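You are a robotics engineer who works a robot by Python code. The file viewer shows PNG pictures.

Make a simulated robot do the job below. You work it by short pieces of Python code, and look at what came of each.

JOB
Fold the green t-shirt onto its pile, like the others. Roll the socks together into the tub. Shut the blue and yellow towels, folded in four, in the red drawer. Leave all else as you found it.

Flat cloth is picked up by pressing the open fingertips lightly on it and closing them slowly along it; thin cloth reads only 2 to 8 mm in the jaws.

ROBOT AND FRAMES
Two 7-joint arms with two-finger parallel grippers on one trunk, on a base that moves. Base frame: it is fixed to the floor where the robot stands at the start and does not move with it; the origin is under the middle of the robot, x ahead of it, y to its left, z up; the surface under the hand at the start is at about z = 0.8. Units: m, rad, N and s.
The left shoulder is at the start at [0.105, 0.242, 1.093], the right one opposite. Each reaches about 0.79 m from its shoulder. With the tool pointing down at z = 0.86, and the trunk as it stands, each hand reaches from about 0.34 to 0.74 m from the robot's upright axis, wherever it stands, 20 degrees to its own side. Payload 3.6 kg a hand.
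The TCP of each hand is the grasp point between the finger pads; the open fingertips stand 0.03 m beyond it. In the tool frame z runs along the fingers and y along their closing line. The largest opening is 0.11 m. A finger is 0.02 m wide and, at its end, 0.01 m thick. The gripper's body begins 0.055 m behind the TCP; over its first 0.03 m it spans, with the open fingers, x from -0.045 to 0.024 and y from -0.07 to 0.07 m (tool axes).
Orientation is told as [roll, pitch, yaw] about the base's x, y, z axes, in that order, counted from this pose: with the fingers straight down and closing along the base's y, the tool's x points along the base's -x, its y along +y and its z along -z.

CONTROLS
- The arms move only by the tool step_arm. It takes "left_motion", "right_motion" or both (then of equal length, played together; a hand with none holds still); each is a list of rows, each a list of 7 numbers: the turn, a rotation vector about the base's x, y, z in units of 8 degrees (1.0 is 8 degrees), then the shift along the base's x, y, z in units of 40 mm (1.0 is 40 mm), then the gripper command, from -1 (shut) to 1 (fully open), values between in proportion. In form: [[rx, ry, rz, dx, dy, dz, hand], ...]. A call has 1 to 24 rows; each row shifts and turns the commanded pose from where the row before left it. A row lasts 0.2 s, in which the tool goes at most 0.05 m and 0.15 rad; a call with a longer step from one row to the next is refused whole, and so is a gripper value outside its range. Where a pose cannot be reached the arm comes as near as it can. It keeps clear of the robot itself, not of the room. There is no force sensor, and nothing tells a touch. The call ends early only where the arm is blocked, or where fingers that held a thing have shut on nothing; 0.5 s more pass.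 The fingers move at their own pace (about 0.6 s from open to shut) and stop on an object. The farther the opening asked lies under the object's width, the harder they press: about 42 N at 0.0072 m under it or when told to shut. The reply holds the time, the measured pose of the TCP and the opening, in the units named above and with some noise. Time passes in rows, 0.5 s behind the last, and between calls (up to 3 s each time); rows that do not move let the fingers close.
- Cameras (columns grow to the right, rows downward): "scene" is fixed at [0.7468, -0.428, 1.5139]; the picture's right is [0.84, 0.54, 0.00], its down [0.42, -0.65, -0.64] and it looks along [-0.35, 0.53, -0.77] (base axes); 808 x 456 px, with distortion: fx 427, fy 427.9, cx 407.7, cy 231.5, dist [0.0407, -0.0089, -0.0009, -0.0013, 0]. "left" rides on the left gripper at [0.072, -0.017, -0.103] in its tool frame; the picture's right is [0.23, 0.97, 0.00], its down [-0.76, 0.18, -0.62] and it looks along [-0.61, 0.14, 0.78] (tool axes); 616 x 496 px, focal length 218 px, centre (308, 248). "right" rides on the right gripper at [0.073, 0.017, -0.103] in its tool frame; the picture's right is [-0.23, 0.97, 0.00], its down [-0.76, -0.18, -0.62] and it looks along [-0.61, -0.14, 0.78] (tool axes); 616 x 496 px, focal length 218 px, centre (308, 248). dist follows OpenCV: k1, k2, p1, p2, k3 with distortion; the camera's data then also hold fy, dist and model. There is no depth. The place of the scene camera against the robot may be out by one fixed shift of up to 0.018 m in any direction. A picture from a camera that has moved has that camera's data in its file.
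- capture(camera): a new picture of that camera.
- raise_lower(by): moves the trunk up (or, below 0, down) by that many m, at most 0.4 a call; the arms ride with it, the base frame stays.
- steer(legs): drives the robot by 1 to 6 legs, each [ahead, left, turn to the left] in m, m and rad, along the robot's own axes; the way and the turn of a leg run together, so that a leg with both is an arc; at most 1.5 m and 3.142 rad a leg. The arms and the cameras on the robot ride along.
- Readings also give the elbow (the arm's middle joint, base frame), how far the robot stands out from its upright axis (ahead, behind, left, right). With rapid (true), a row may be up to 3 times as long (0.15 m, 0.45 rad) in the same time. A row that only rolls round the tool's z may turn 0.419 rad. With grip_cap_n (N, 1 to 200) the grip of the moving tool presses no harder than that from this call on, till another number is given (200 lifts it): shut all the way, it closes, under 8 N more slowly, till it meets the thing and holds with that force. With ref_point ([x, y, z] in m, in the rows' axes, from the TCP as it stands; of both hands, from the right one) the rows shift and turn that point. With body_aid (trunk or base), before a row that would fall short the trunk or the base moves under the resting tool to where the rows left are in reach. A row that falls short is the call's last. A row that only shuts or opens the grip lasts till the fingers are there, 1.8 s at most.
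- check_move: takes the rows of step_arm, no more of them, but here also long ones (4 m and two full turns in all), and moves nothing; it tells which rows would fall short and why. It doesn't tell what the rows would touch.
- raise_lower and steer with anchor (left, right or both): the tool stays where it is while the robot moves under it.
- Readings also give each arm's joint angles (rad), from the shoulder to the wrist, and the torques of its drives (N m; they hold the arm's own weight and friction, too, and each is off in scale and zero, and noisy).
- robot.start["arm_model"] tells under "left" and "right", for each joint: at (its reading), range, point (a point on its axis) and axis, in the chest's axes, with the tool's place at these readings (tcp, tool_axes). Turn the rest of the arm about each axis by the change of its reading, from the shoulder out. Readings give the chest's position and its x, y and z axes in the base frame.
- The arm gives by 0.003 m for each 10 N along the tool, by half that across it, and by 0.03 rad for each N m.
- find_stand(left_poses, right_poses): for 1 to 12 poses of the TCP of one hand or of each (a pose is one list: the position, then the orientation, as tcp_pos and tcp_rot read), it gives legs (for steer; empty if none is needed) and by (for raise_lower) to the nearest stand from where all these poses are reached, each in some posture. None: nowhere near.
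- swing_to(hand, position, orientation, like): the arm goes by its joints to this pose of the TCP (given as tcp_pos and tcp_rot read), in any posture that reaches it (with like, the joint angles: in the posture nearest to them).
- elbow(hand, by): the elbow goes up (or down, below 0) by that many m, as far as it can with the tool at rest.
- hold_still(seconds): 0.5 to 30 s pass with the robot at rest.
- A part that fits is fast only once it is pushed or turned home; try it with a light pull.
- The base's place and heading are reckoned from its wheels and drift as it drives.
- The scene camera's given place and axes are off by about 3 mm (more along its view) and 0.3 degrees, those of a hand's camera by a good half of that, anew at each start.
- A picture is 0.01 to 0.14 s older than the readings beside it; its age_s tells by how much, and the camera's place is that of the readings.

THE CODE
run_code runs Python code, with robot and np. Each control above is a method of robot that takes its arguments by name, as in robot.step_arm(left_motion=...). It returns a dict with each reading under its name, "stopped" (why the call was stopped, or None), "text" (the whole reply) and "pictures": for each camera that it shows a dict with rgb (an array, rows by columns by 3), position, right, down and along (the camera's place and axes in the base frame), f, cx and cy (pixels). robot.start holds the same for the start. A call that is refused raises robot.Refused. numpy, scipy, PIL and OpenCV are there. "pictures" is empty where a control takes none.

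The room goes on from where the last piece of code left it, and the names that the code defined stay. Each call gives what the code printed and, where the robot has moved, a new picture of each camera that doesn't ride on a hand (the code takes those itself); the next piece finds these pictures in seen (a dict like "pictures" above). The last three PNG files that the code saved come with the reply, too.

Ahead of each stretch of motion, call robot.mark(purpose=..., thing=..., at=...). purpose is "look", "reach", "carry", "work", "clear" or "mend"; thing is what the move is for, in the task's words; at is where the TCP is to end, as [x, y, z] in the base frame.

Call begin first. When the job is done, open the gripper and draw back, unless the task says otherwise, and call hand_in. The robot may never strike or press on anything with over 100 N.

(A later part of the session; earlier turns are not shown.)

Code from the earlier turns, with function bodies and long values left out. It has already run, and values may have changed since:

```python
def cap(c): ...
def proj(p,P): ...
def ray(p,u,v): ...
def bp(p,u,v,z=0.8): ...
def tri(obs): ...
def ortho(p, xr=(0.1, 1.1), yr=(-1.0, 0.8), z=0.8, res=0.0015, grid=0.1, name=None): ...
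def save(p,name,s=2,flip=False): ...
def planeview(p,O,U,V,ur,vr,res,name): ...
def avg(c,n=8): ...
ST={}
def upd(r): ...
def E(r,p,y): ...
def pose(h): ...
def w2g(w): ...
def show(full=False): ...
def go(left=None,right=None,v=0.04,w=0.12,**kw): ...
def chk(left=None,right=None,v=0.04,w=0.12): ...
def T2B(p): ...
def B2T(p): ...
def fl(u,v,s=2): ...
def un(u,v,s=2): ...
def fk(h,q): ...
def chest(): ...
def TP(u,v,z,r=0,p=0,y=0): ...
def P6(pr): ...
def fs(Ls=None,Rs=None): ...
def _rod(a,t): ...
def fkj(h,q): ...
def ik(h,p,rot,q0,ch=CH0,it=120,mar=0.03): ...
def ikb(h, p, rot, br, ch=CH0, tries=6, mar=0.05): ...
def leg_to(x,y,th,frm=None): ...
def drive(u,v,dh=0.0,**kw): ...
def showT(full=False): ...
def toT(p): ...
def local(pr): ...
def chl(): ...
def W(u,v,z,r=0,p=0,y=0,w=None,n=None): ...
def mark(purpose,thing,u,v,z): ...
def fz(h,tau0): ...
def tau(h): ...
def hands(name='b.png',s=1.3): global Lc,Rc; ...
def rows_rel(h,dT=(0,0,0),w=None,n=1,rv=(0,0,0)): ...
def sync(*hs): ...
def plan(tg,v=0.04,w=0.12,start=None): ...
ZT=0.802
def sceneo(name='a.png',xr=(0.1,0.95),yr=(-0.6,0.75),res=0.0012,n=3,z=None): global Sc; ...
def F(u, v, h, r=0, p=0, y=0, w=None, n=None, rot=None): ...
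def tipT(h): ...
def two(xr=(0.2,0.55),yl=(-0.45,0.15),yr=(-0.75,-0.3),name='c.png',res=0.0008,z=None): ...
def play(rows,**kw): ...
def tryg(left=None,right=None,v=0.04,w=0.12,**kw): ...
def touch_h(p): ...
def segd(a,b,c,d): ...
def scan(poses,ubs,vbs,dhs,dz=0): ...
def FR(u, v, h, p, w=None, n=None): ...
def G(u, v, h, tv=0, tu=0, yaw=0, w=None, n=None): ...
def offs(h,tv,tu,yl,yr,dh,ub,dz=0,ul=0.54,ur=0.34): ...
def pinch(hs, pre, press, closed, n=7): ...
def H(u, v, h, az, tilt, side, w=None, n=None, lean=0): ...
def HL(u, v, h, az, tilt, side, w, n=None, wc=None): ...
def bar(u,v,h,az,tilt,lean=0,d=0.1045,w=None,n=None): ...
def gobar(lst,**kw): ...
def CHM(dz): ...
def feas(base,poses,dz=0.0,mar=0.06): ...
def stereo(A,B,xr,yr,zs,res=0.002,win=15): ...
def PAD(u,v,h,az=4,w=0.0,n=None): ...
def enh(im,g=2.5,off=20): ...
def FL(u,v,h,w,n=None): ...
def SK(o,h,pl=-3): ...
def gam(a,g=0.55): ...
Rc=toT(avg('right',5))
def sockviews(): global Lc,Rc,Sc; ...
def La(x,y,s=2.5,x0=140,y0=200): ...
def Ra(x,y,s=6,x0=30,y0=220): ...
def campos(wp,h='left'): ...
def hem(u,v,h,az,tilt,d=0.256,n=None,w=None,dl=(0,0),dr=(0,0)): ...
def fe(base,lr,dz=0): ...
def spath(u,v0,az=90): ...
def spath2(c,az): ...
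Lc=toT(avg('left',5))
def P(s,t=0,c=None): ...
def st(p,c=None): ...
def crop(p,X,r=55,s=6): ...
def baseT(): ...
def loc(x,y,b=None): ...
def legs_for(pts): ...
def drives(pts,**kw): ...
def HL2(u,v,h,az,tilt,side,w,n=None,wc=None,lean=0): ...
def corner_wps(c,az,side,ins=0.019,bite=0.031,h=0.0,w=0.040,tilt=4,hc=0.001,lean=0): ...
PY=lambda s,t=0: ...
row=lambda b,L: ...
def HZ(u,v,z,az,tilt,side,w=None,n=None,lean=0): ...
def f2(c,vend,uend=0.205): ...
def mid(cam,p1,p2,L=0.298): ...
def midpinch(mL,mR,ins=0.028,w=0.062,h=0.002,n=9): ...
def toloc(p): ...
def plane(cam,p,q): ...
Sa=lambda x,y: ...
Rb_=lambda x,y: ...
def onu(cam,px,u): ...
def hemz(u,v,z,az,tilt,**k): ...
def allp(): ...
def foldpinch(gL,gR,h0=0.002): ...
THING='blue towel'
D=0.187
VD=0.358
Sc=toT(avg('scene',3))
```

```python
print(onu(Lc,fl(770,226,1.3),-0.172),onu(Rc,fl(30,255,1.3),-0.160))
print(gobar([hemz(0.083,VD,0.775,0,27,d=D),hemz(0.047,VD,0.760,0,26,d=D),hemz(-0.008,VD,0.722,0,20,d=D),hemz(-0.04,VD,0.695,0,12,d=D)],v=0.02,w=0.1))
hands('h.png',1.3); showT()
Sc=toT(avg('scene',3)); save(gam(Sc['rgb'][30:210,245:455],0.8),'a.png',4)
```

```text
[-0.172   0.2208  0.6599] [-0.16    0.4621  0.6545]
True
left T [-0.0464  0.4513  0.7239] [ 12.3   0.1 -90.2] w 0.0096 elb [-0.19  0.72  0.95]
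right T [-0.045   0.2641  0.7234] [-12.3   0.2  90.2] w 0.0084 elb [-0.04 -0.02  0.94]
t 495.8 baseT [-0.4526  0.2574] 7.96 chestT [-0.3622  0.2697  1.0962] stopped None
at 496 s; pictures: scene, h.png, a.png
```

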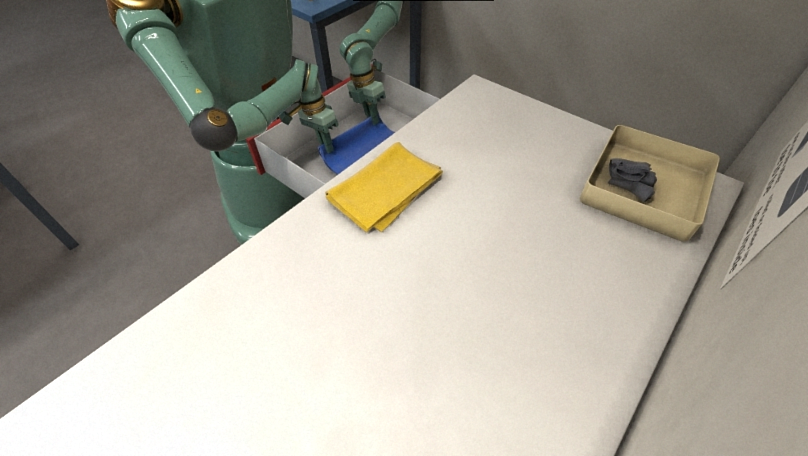

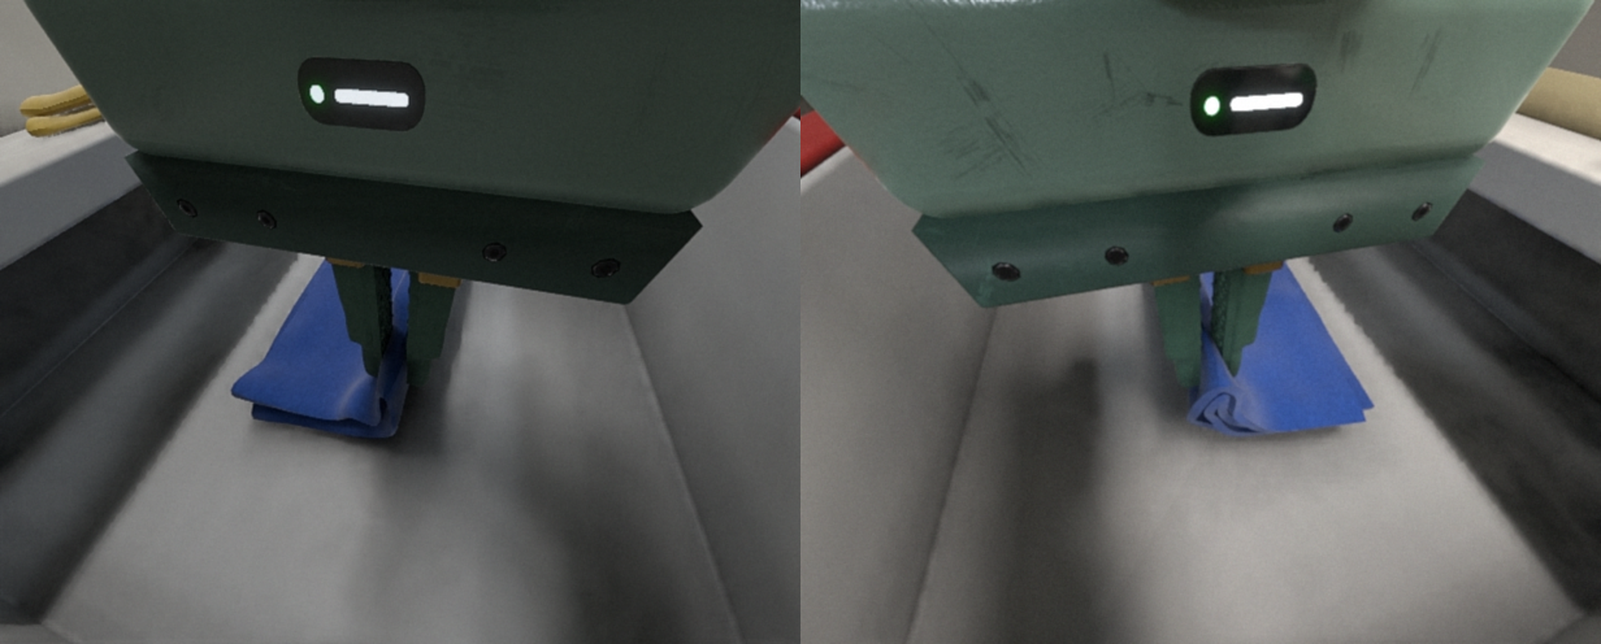

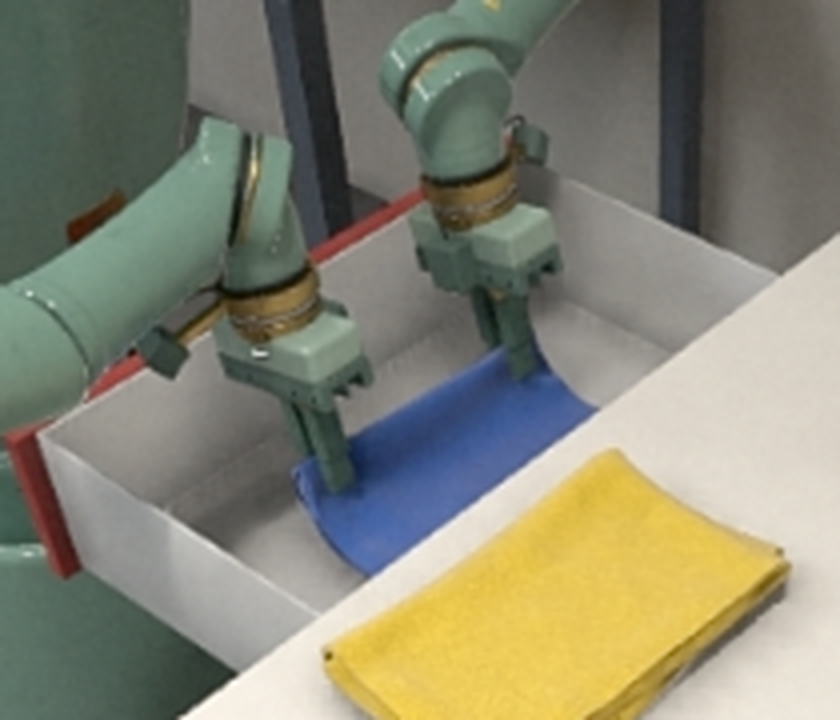

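```python
print(gobar([hemz(-0.055,VD,0.679,0,10,d=D,n=2)]))
mark('clear',THING,-0.04,VD+0.09,0.88)
print(gobar([hemz(-0.060,VD,0.681,0,10,d=D,w=0.04,n=3),hemz(-0.066,VD,0.72,0,9,d=D,w=0.05,n=3),hemz(-0.045,VD-0.01,0.83,0,10,d=D,w=0.05)],v=0.035))
hands('h.png',1.3); showT()
Sc=toT(avg('scene',3)); save(gam(Sc['rgb'][30:210,245:455],0.8),'a.png',4)
two((-0.2,0.2),(0.15,0.62),(0.1,0.57),'c.png',res=0.0006,z=0.667)
```

```text
True
True
left T [-0.0501  0.4416  0.8589] [ 10.    0.1 -89.9] w 0.0496 elb [-0.15  0.72  1.04]
right T [-0.0494  0.2533  0.8592] [-10.   -0.1  90. ] w 0.0502 elb [-0.01 -0.03  1.04]
t 499.6 baseT [-0.4526  0.2574] 7.96 chestT [-0.3626  0.2697  1.0965] stopped None
at 500 s; pictures: scene, h.png, a.png, c.png
```

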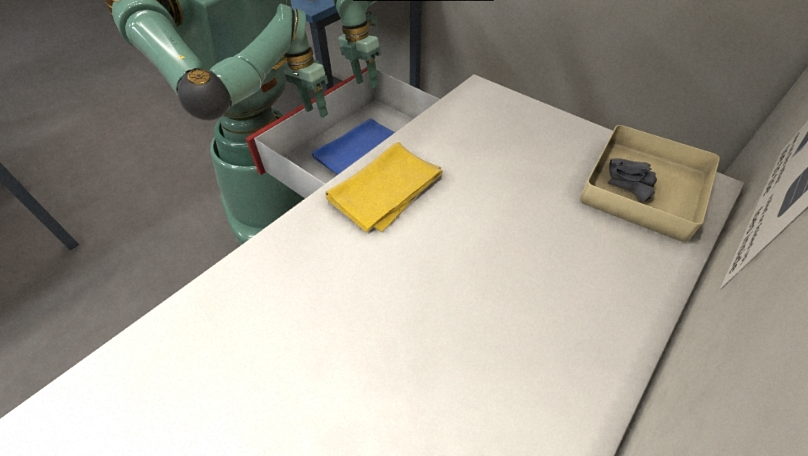

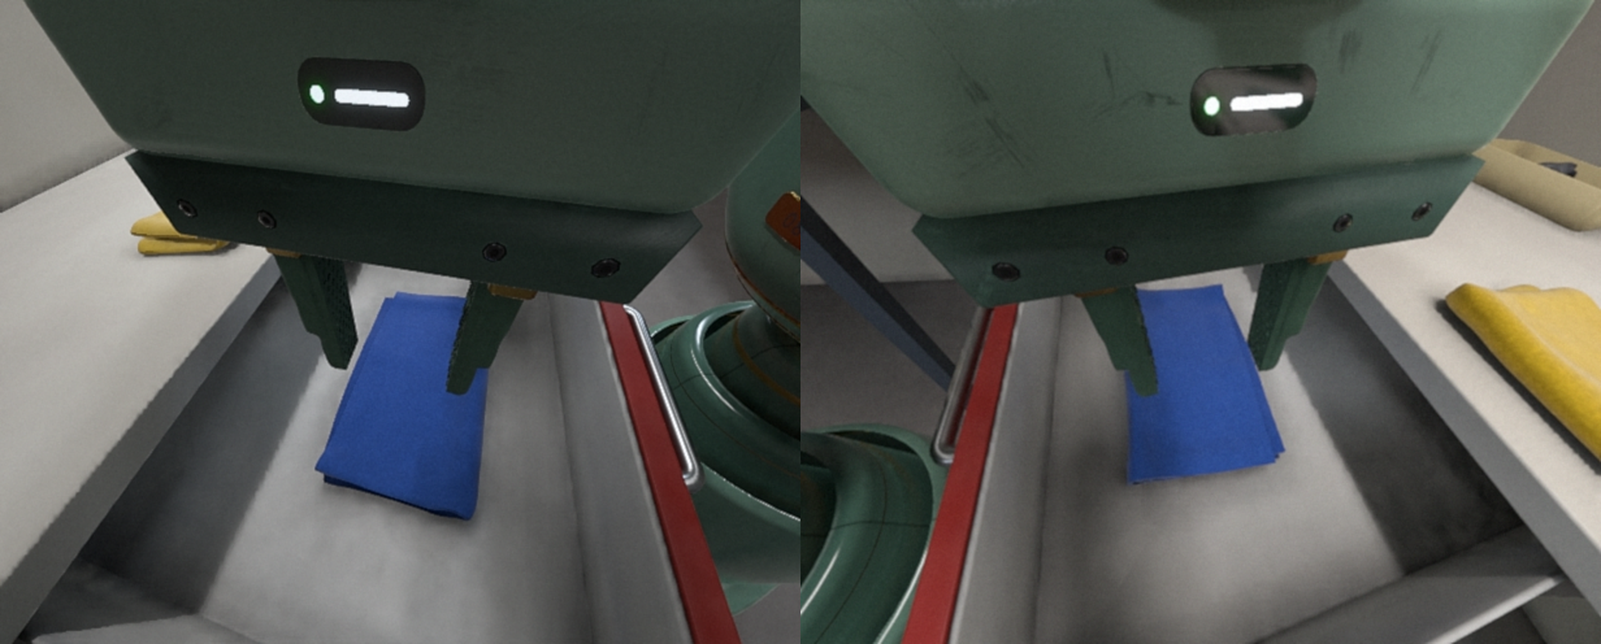

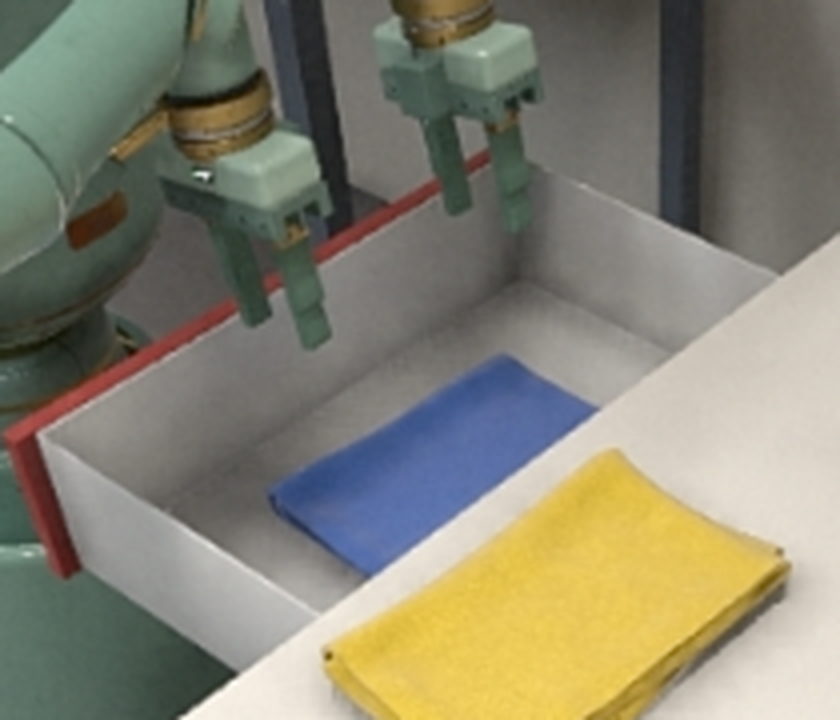

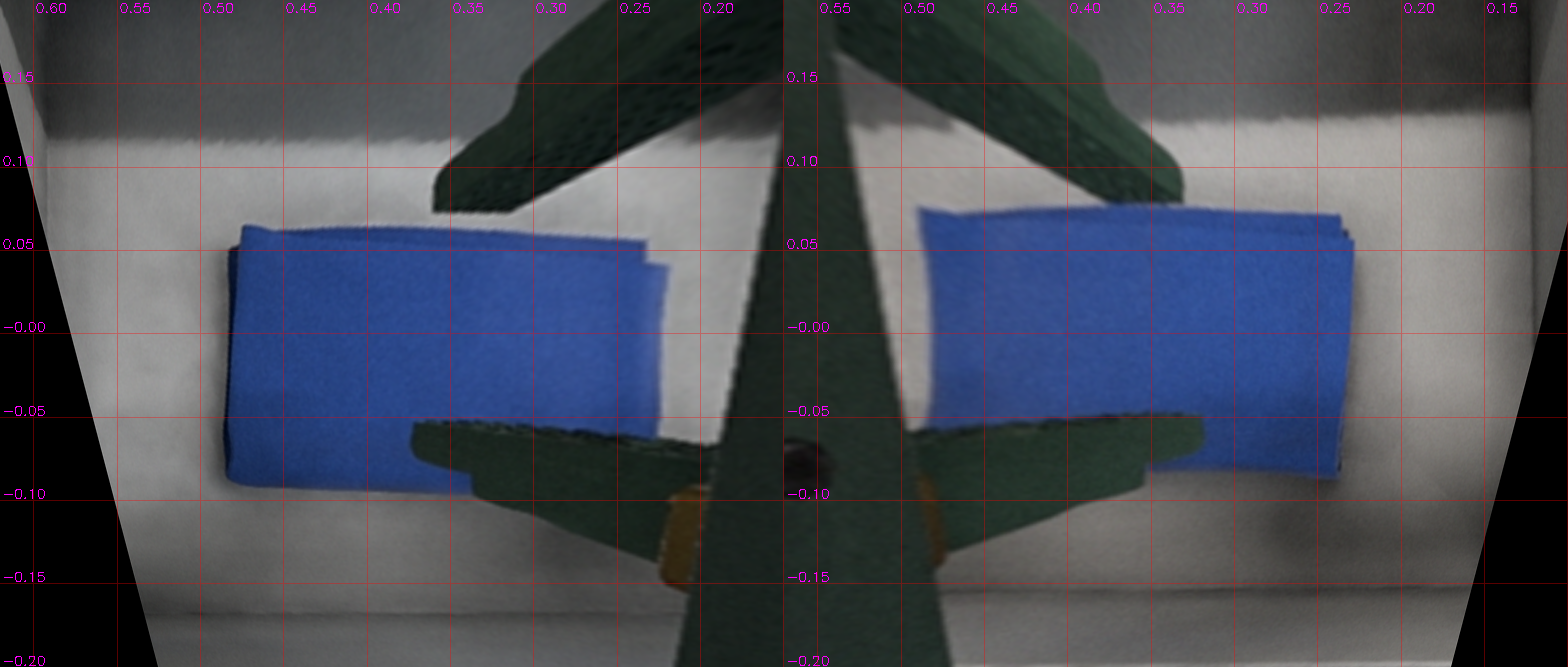

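```python
THING='yellow towel'
mark('reach',THING,0.19,0.275,0.90)
print(gobar([hem(0.06,0.28,0.085,0,14,d=0.187,w=0.05),hem(0.195,0.183,0.075,0,17,d=0.19,w=0.051)],v=0.04))
hands('h.png',1.3); showT()
two((0.08,0.40),(0.0,0.38),(-0.02,0.36),'c.png',res=0.0005,z=ZT+0.008)
```

```text
True
left T [0.1868 0.2782 0.9067] [ 16.8  -0.1 -89.9] w 0.0496 elb [-0.07  0.49  1.06]
right T [0.1869 0.0876 0.9066] [-16.9   0.   90. ] w 0.0502 elb [-0.05 -0.13  1.03]
t 502.5 baseT [-0.4526  0.2574] 7.96 chestT [-0.3622  0.2693  1.0962] stopped None
at 503 s; pictures: scene, h.png, c.png
```

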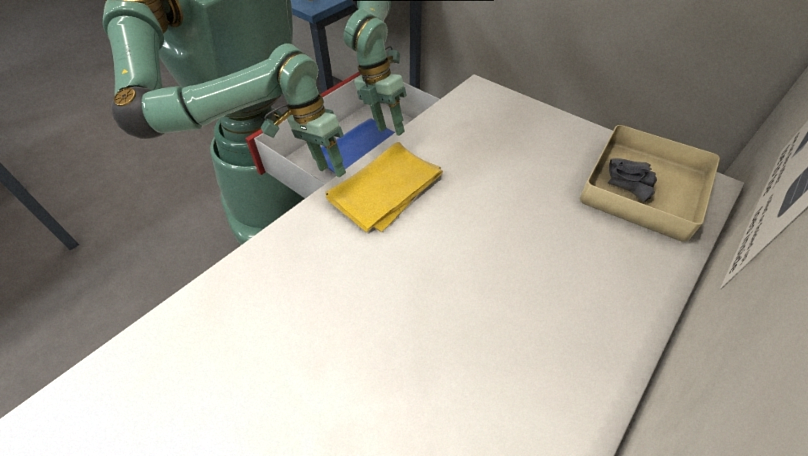

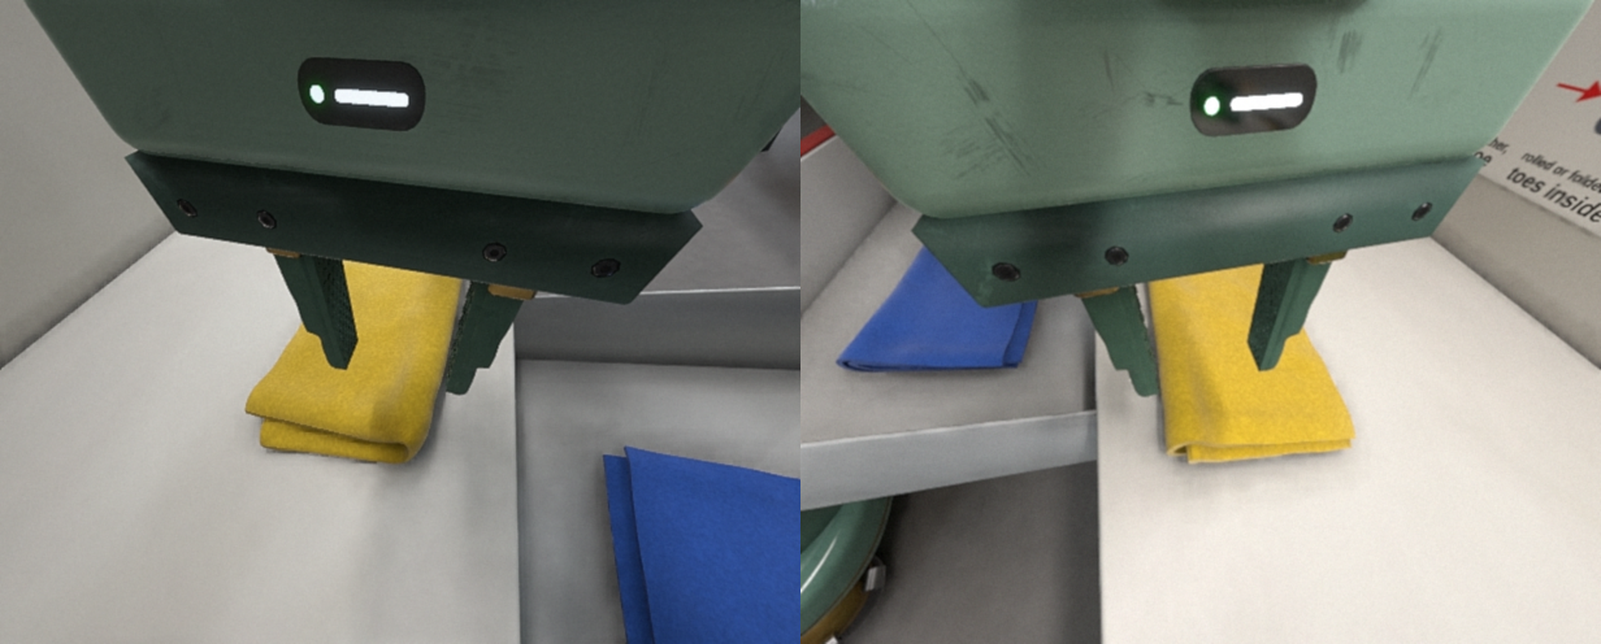

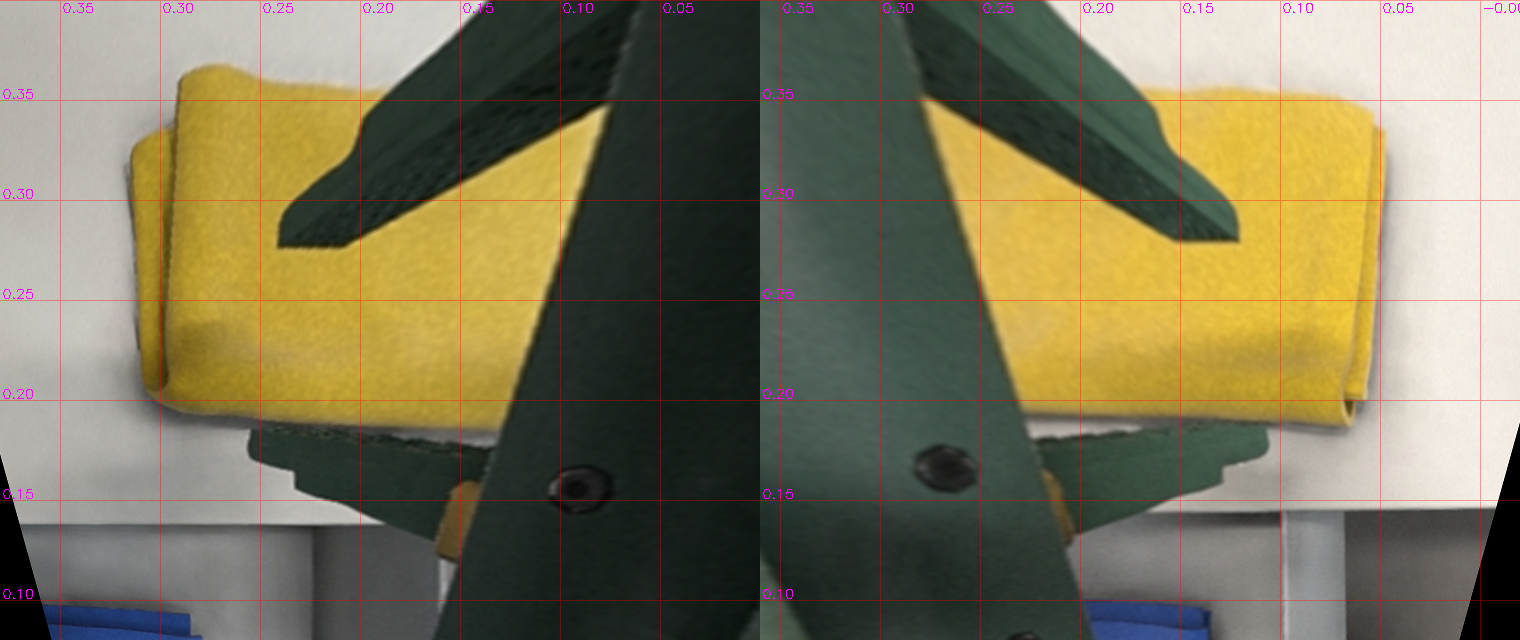

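```python
print(foldpinch((0.191,0.276),(0.189,0.091)))
if ST['stopped']:
    sync(); go(left=[(None,None,-1.0,2)],right=[(None,None,-1.0,2)])
hands('h.png',1.3); showT()
save(np.hstack([gam(Lc['rgb'][::-1,::-1][220:380,170:370],0.9),gam(Rc['rgb'][::-1,::-1][220:380,260:460],0.9)]),'a.png',4)
```

```text
[True, True, True]
press {'left': (array([-0.2,  0.9,  3.4]), array([0.2067, 0.2764, 0.0098])), 'right': (array([2.7, 0.1, 1.4]), array([0.2051, 0.0916, 0.0087]))}
closed {'left': (array([-3.4, -0.1,  6.4]), 0.0105), 'right': (array([1.5, 1. , 4.1]), 0.0099)}
True
left T [0.2124 0.275  0.8438] [ 22.9  -0.3 -90.3] w 0.0105 elb [-0.07  0.47  1.03]
right T [0.211  0.0918 0.8428] [-23.2   0.   90. ] w 0.0099 elb [-0.06 -0.12  0.99]
t 507.4 baseT [-0.4526  0.2574] 7.96 chestT [-0.3632  0.2693  1.0963] stopped None
at 507 s; pictures: scene, h.png, a.png
```

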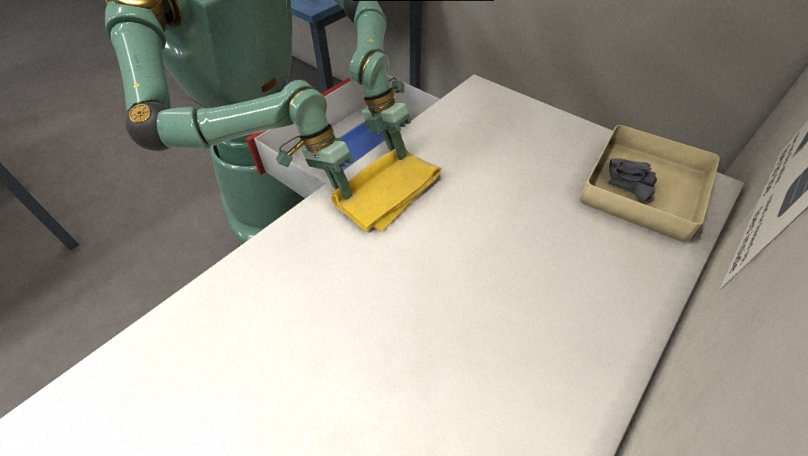

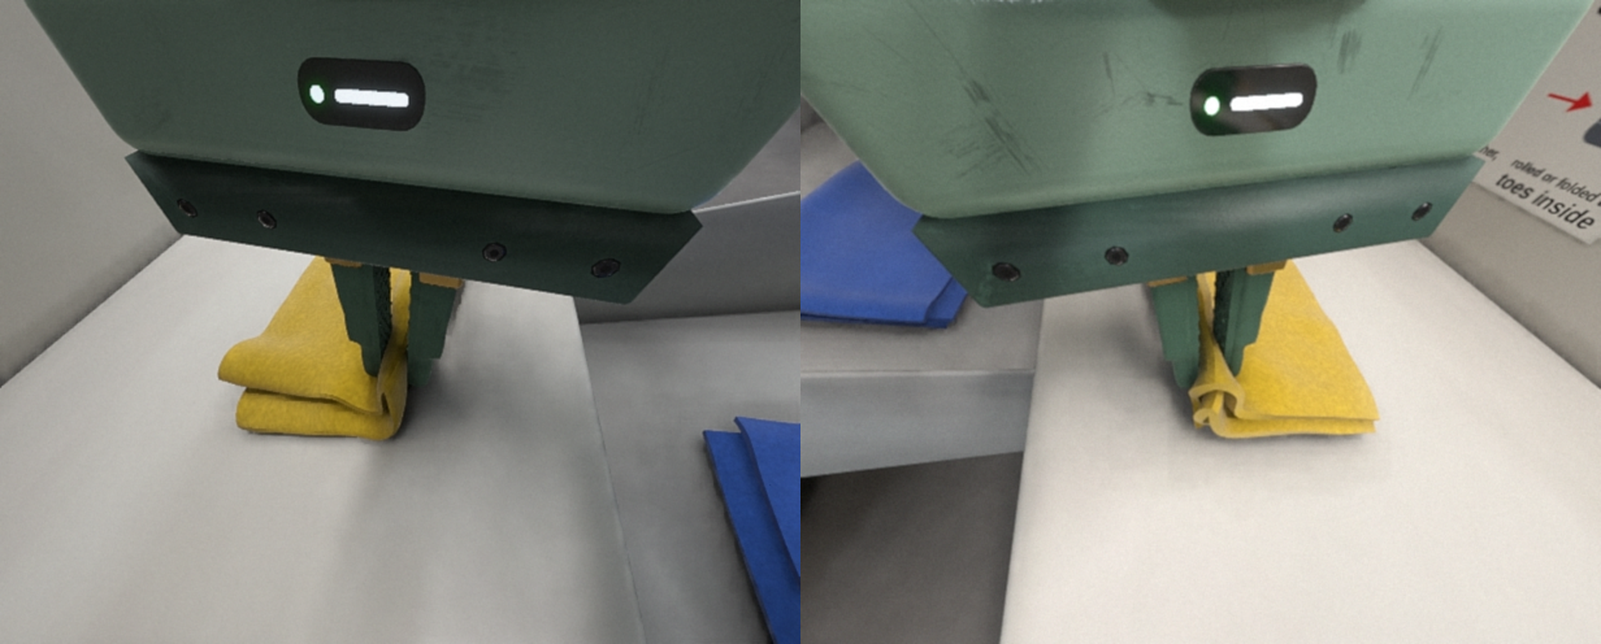

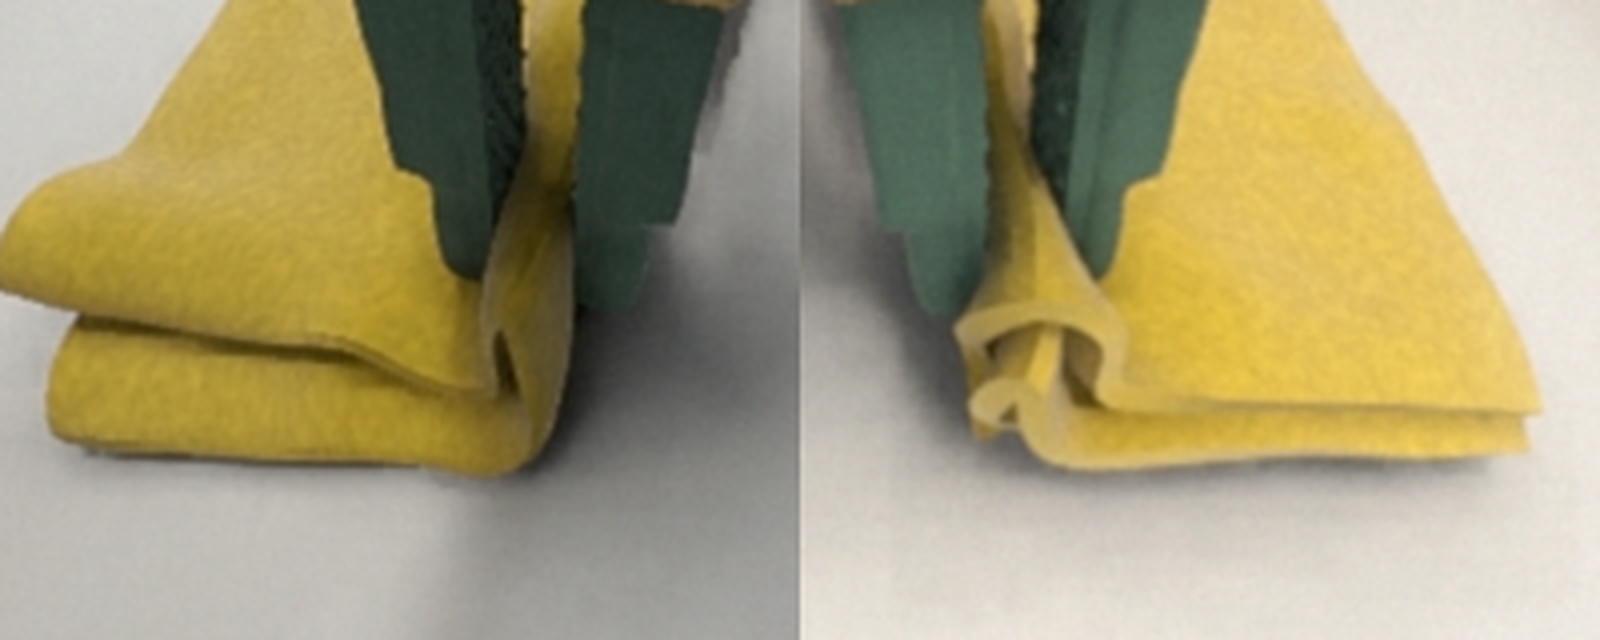

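```python
D=0.187
mark('carry',THING,-0.06,0.45,0.73)
print(gobar([hem(0.236,0.1835,0.06,0,24,d=D),hem(0.228,0.188,0.13,0,26,d=D),hem(0.17,0.225,0.17,0,24,d=D),hem(0.07,0.32,0.16,0,20,d=D),hemz(0.045,VD-0.002,0.915,0,19,d=D),hemz(0.066,VD,0.845,0,24,d=D)],v=0.025))
hands('h.png',1.3); hands('h.png',1.3); showT()
Sc=toT(avg('scene',3)); save(gam(Sc['rgb'][30:210,245:455],0.8),'a.png',4)
```

```text
True
left T [0.0529 0.452  0.8719] [ 23.8  -0.2 -90.1] w 0.0096 elb [-0.15  0.71  1.02]
right T [0.0546 0.2654 0.873 ] [-23.9  -0.1  90.1] w 0.0087 elb [-0.01 -0.02  1.03]
t 512.3 baseT [-0.4526  0.2574] 7.96 chestT [-0.3625  0.2696  1.0962] stopped None
at 514 s; pictures: scene, h.png, a.png
```

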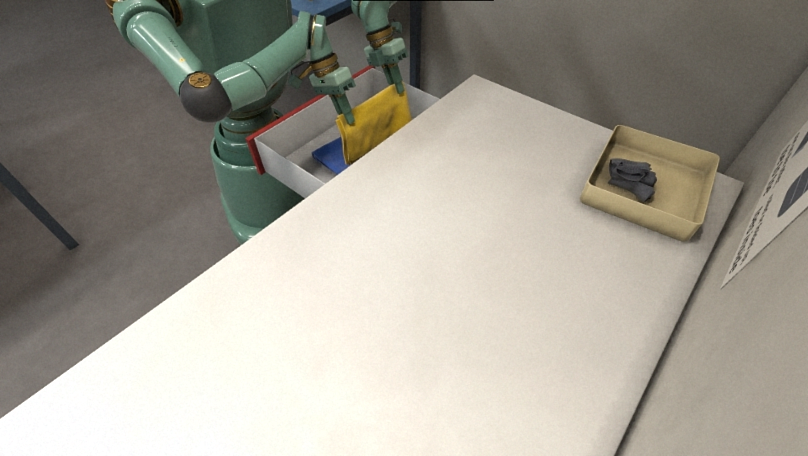

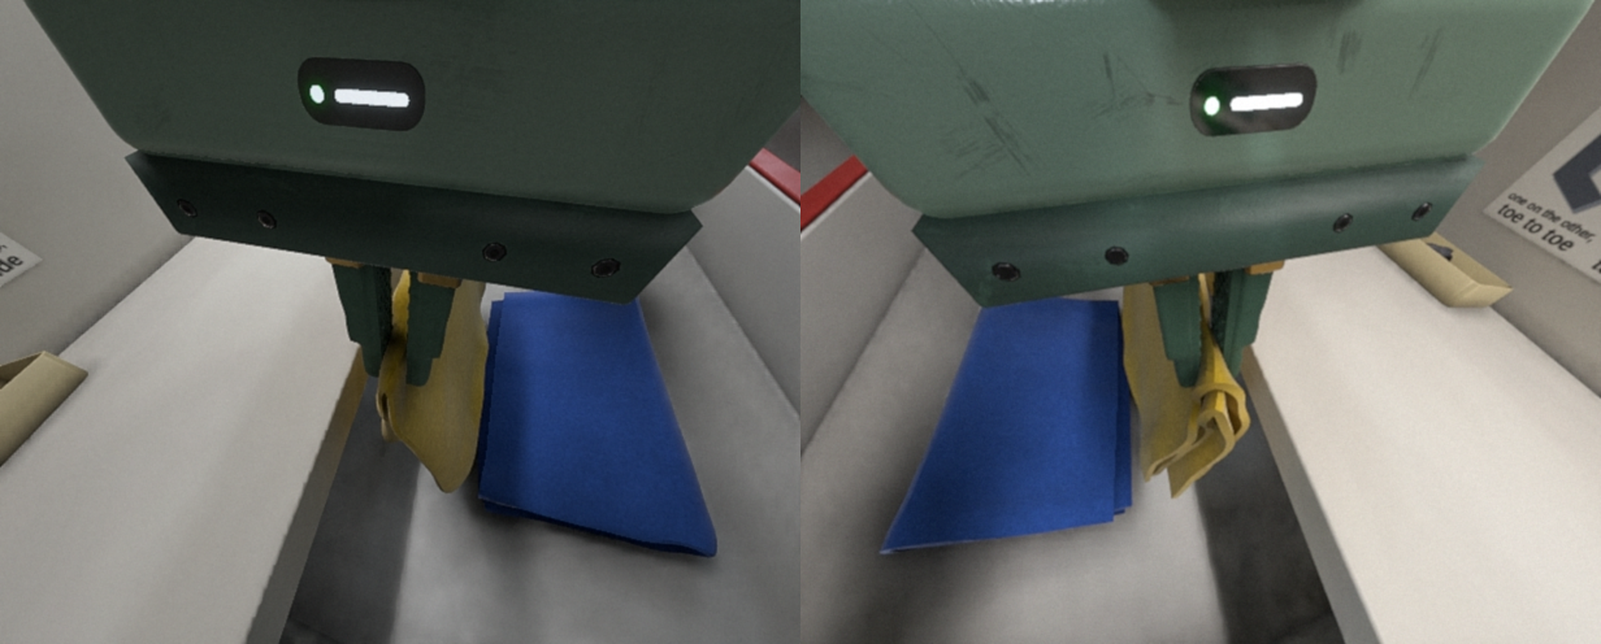

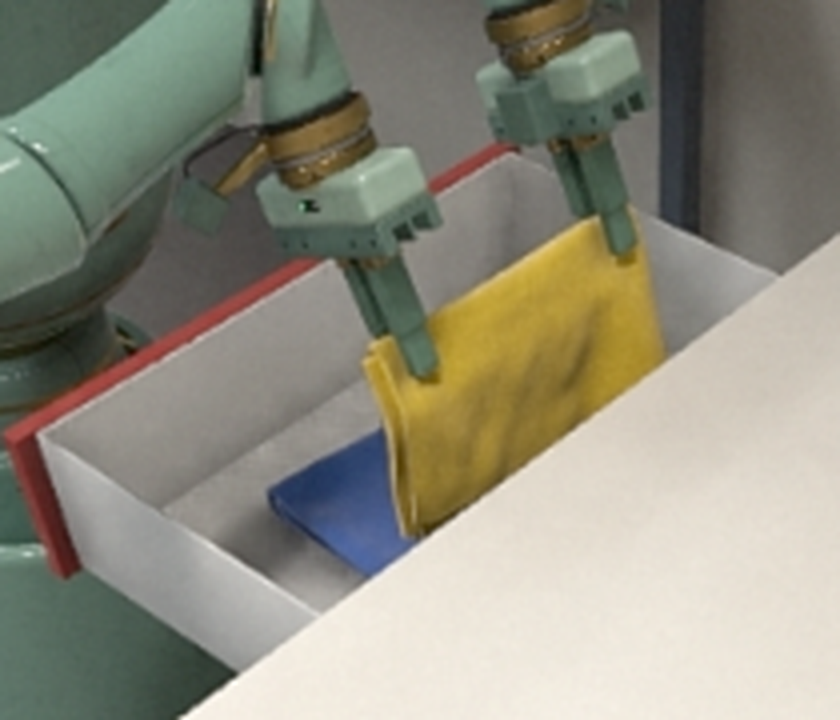

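```python
z=0.845-0.125
print([bp(Lc,*fl(x,y,1.3),z).round(3) for x,y in [(447,490),(486,370),(386,440)]],[bp(Rc,*fl(x,y,1.3),z).round(3) for x,y in [(350,478),(374,497),(324,360)]])
print('blue top far edge',[bp(Lc,*fl(x,y,1.3),zz).round(3) for x,y,zz in [(481,497,0.69),(497,380,0.672)]],[bp(Rc,*fl(x,y,1.3),0.672).round(3) for x,y in [(313,520),(331,505),(317,400)]])
```

```text
[array([0.072, 0.482, 0.72 ]), array([0.046, 0.376, 0.72 ]), array([0.135, 0.45 , 0.72 ])] [array([0.072, 0.242, 0.72 ]), array([0.089, 0.226, 0.72 ]), array([0.058, 0.351, 0.72 ])]
blue top far edge [array([0.052, 0.477, 0.69 ]), array([0.044, 0.359, 0.672])] [array([0.052, 0.226, 0.672]), array([0.067, 0.234, 0.672]), array([0.06 , 0.332, 0.672])]
at 514 s; pictures: none, as the robot has not moved
```

```python
print(gobar([hemz(0.058,VD,0.810,0,27,d=D),hemz(0.038,VD,0.793,0,27,d=D),hemz(-0.006,VD,0.756,0,22,d=D),hemz(-0.04,VD,0.722,0,15,d=D),hemz(-0.058,VD,0.702,0,10,d=D)],v=0.02,w=0.1))
hands('h.png',1.3); showT()
Sc=toT(avg('scene',3)); save(gam(Sc['rgb'][30:210,245:455],0.8),'a.png',4)
```

```text
True
left T [-0.0638  0.4516  0.7315] [ 10.1   0.1 -90.2] w 0.0096 elb [-0.19  0.72  0.95]
right T [-0.0621  0.2649  0.7318] [-10.6  -0.3  90.1] w 0.0087 elb [-0.04 -0.02  0.94]
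t 517.3 baseT [-0.4526  0.2574] 7.96 chestT [-0.3626  0.2696  1.0962] stopped None
at 517 s; pictures: scene, h.png, a.png
```

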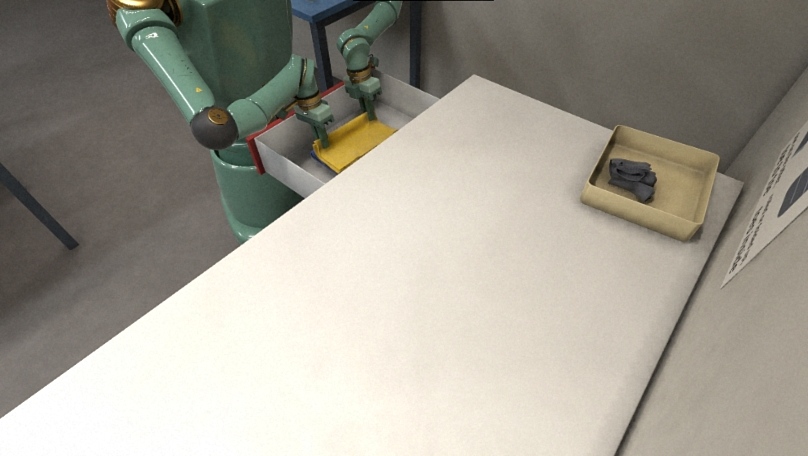

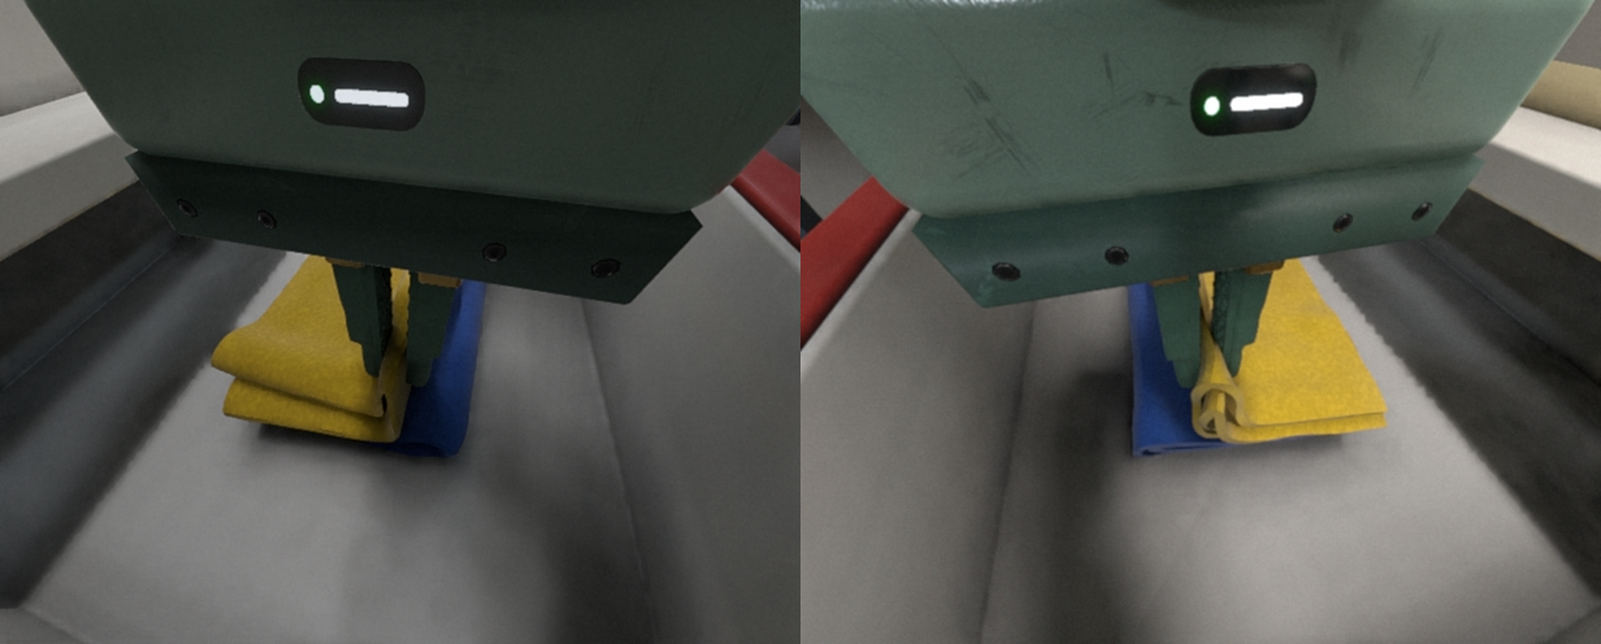

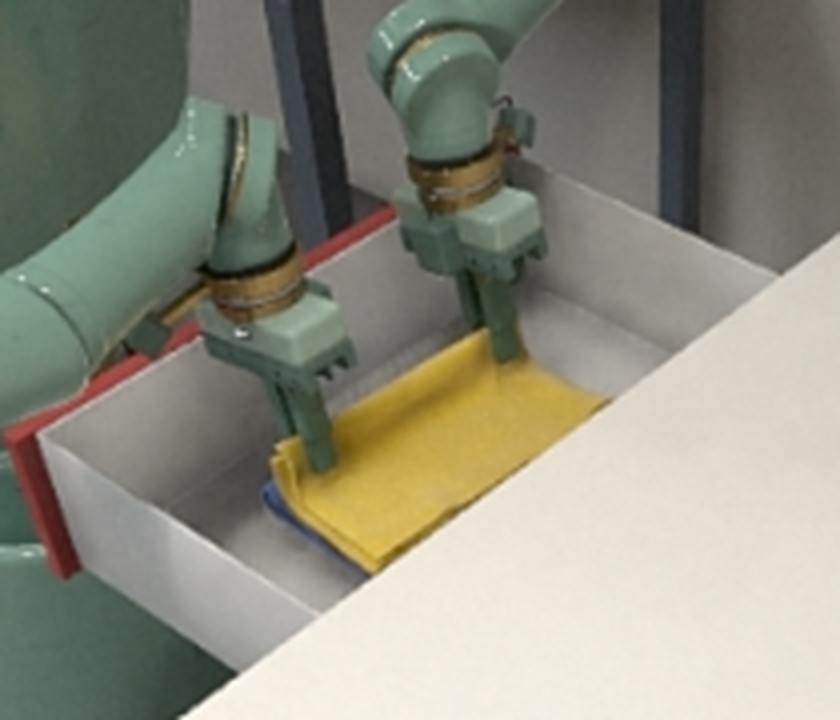

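```python
mark('clear',THING,-0.05,VD+0.09,0.88)
print(gobar([hemz(-0.063,VD,0.704,0,10,d=D,w=0.04,n=3),hemz(-0.070,VD,0.745,0,9,d=D,w=0.05,n=3),hemz(-0.06,VD-0.005,0.84,0,9,d=D+0.02,w=0.05)],v=0.035))
hands('h.png',1.3); showT()
Sc=toT(avg('scene',3)); save(gam(Sc['rgb'][30:210,245:455],0.8),'a.png',4)
two((-0.2,0.2),(0.15,0.62),(0.1,0.57),'c.png',res=0.0006,z=0.69)
```

```text
True
left T [-0.0646  0.4575  0.8696] [  8.8  -0.1 -89.8] w 0.0505 elb [-0.17  0.74  1.04]
right T [-0.0645  0.2496  0.8694] [-9.  -0.1 90. ] w 0.0496 elb [-0.01 -0.03  1.05]
t 519.6 baseT [-0.4526  0.2574] 7.96 chestT [-0.3626  0.2697  1.0965] stopped None
at 520 s; pictures: scene, h.png, a.png, c.png
```

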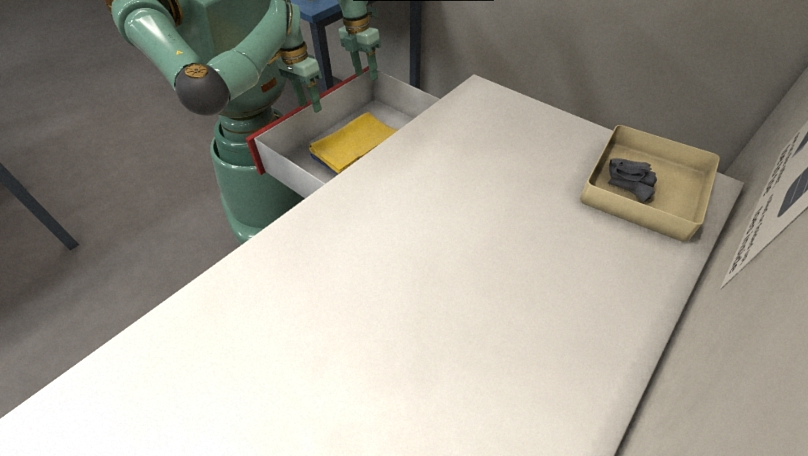

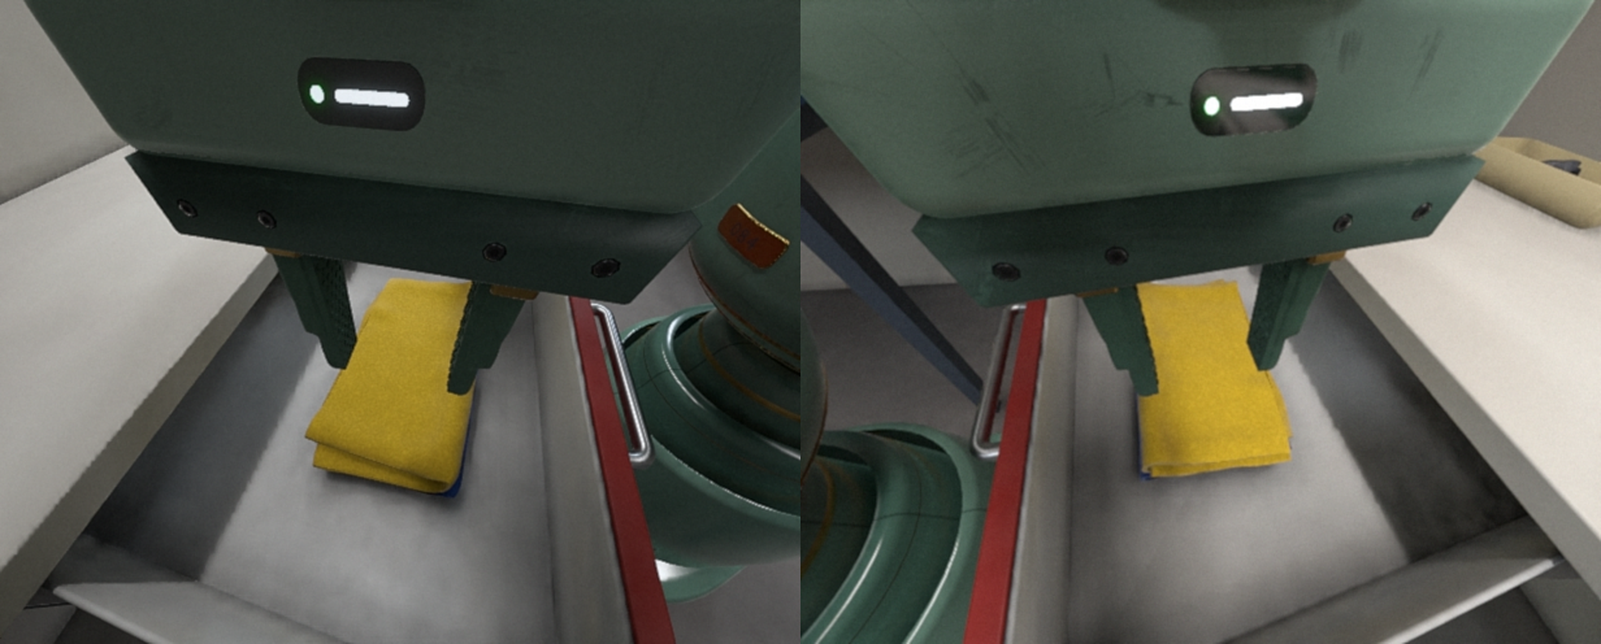

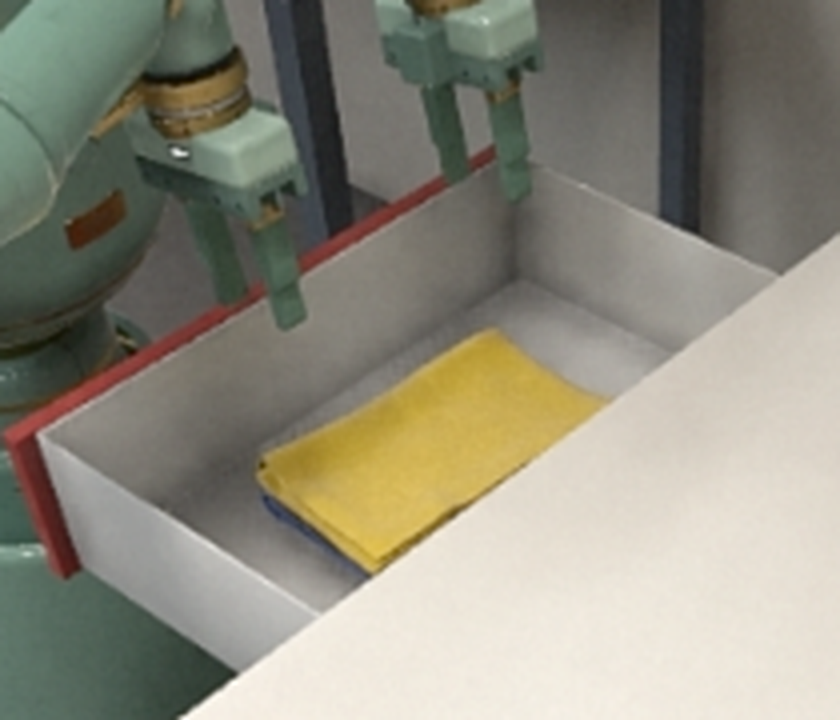

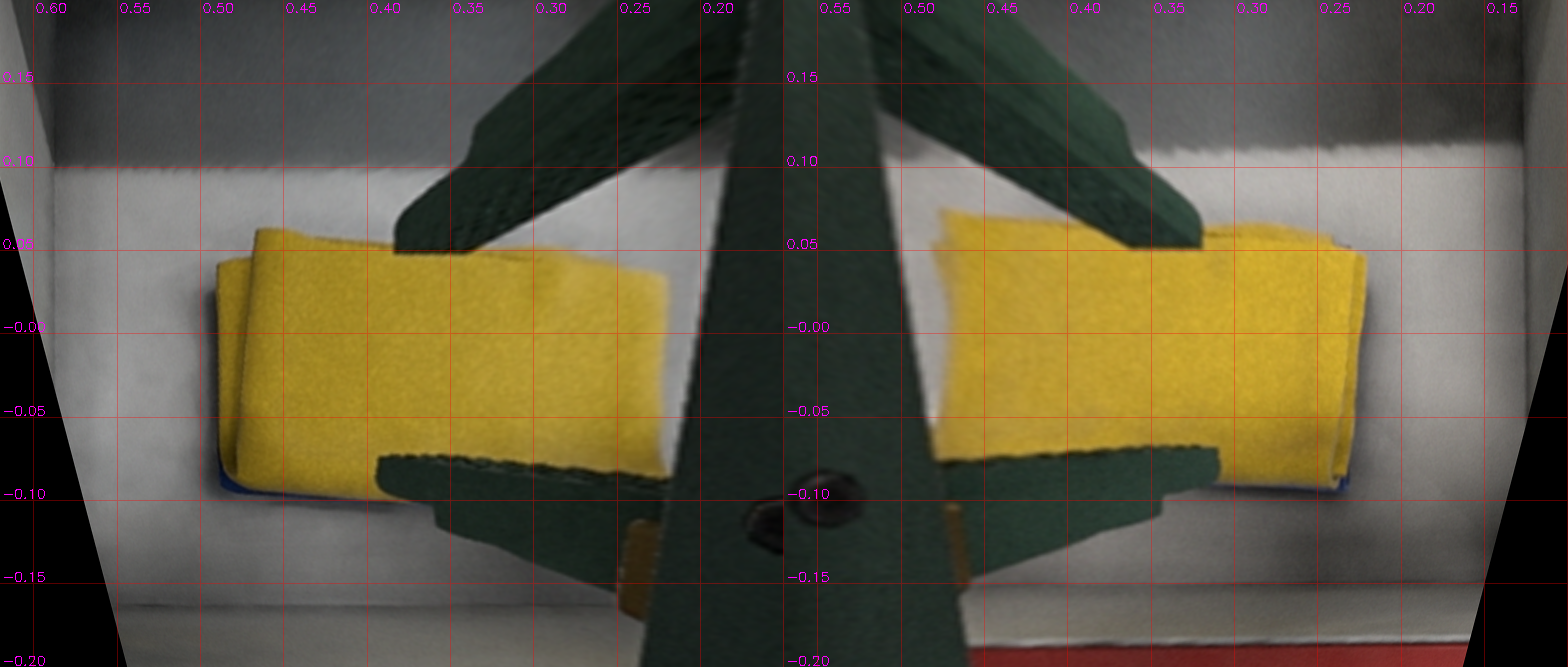

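```python
Lc=toT(avg('left',5)); Rc=toT(avg('right',5)); Sc=toT(avg('scene',6))
a=gam(Lc['rgb'][::-1,::-1][205:395,215:385],0.7); b=gam(Rc['rgb'][::-1,::-1][205:395,235:405],0.7)
save(np.hstack([a,b]),'a.png',5)
save(gam(Sc['rgb'][100:185,295:410],0.8),'b.png',9)
```

```text
at 520 s; pictures: a.png, b.png
```

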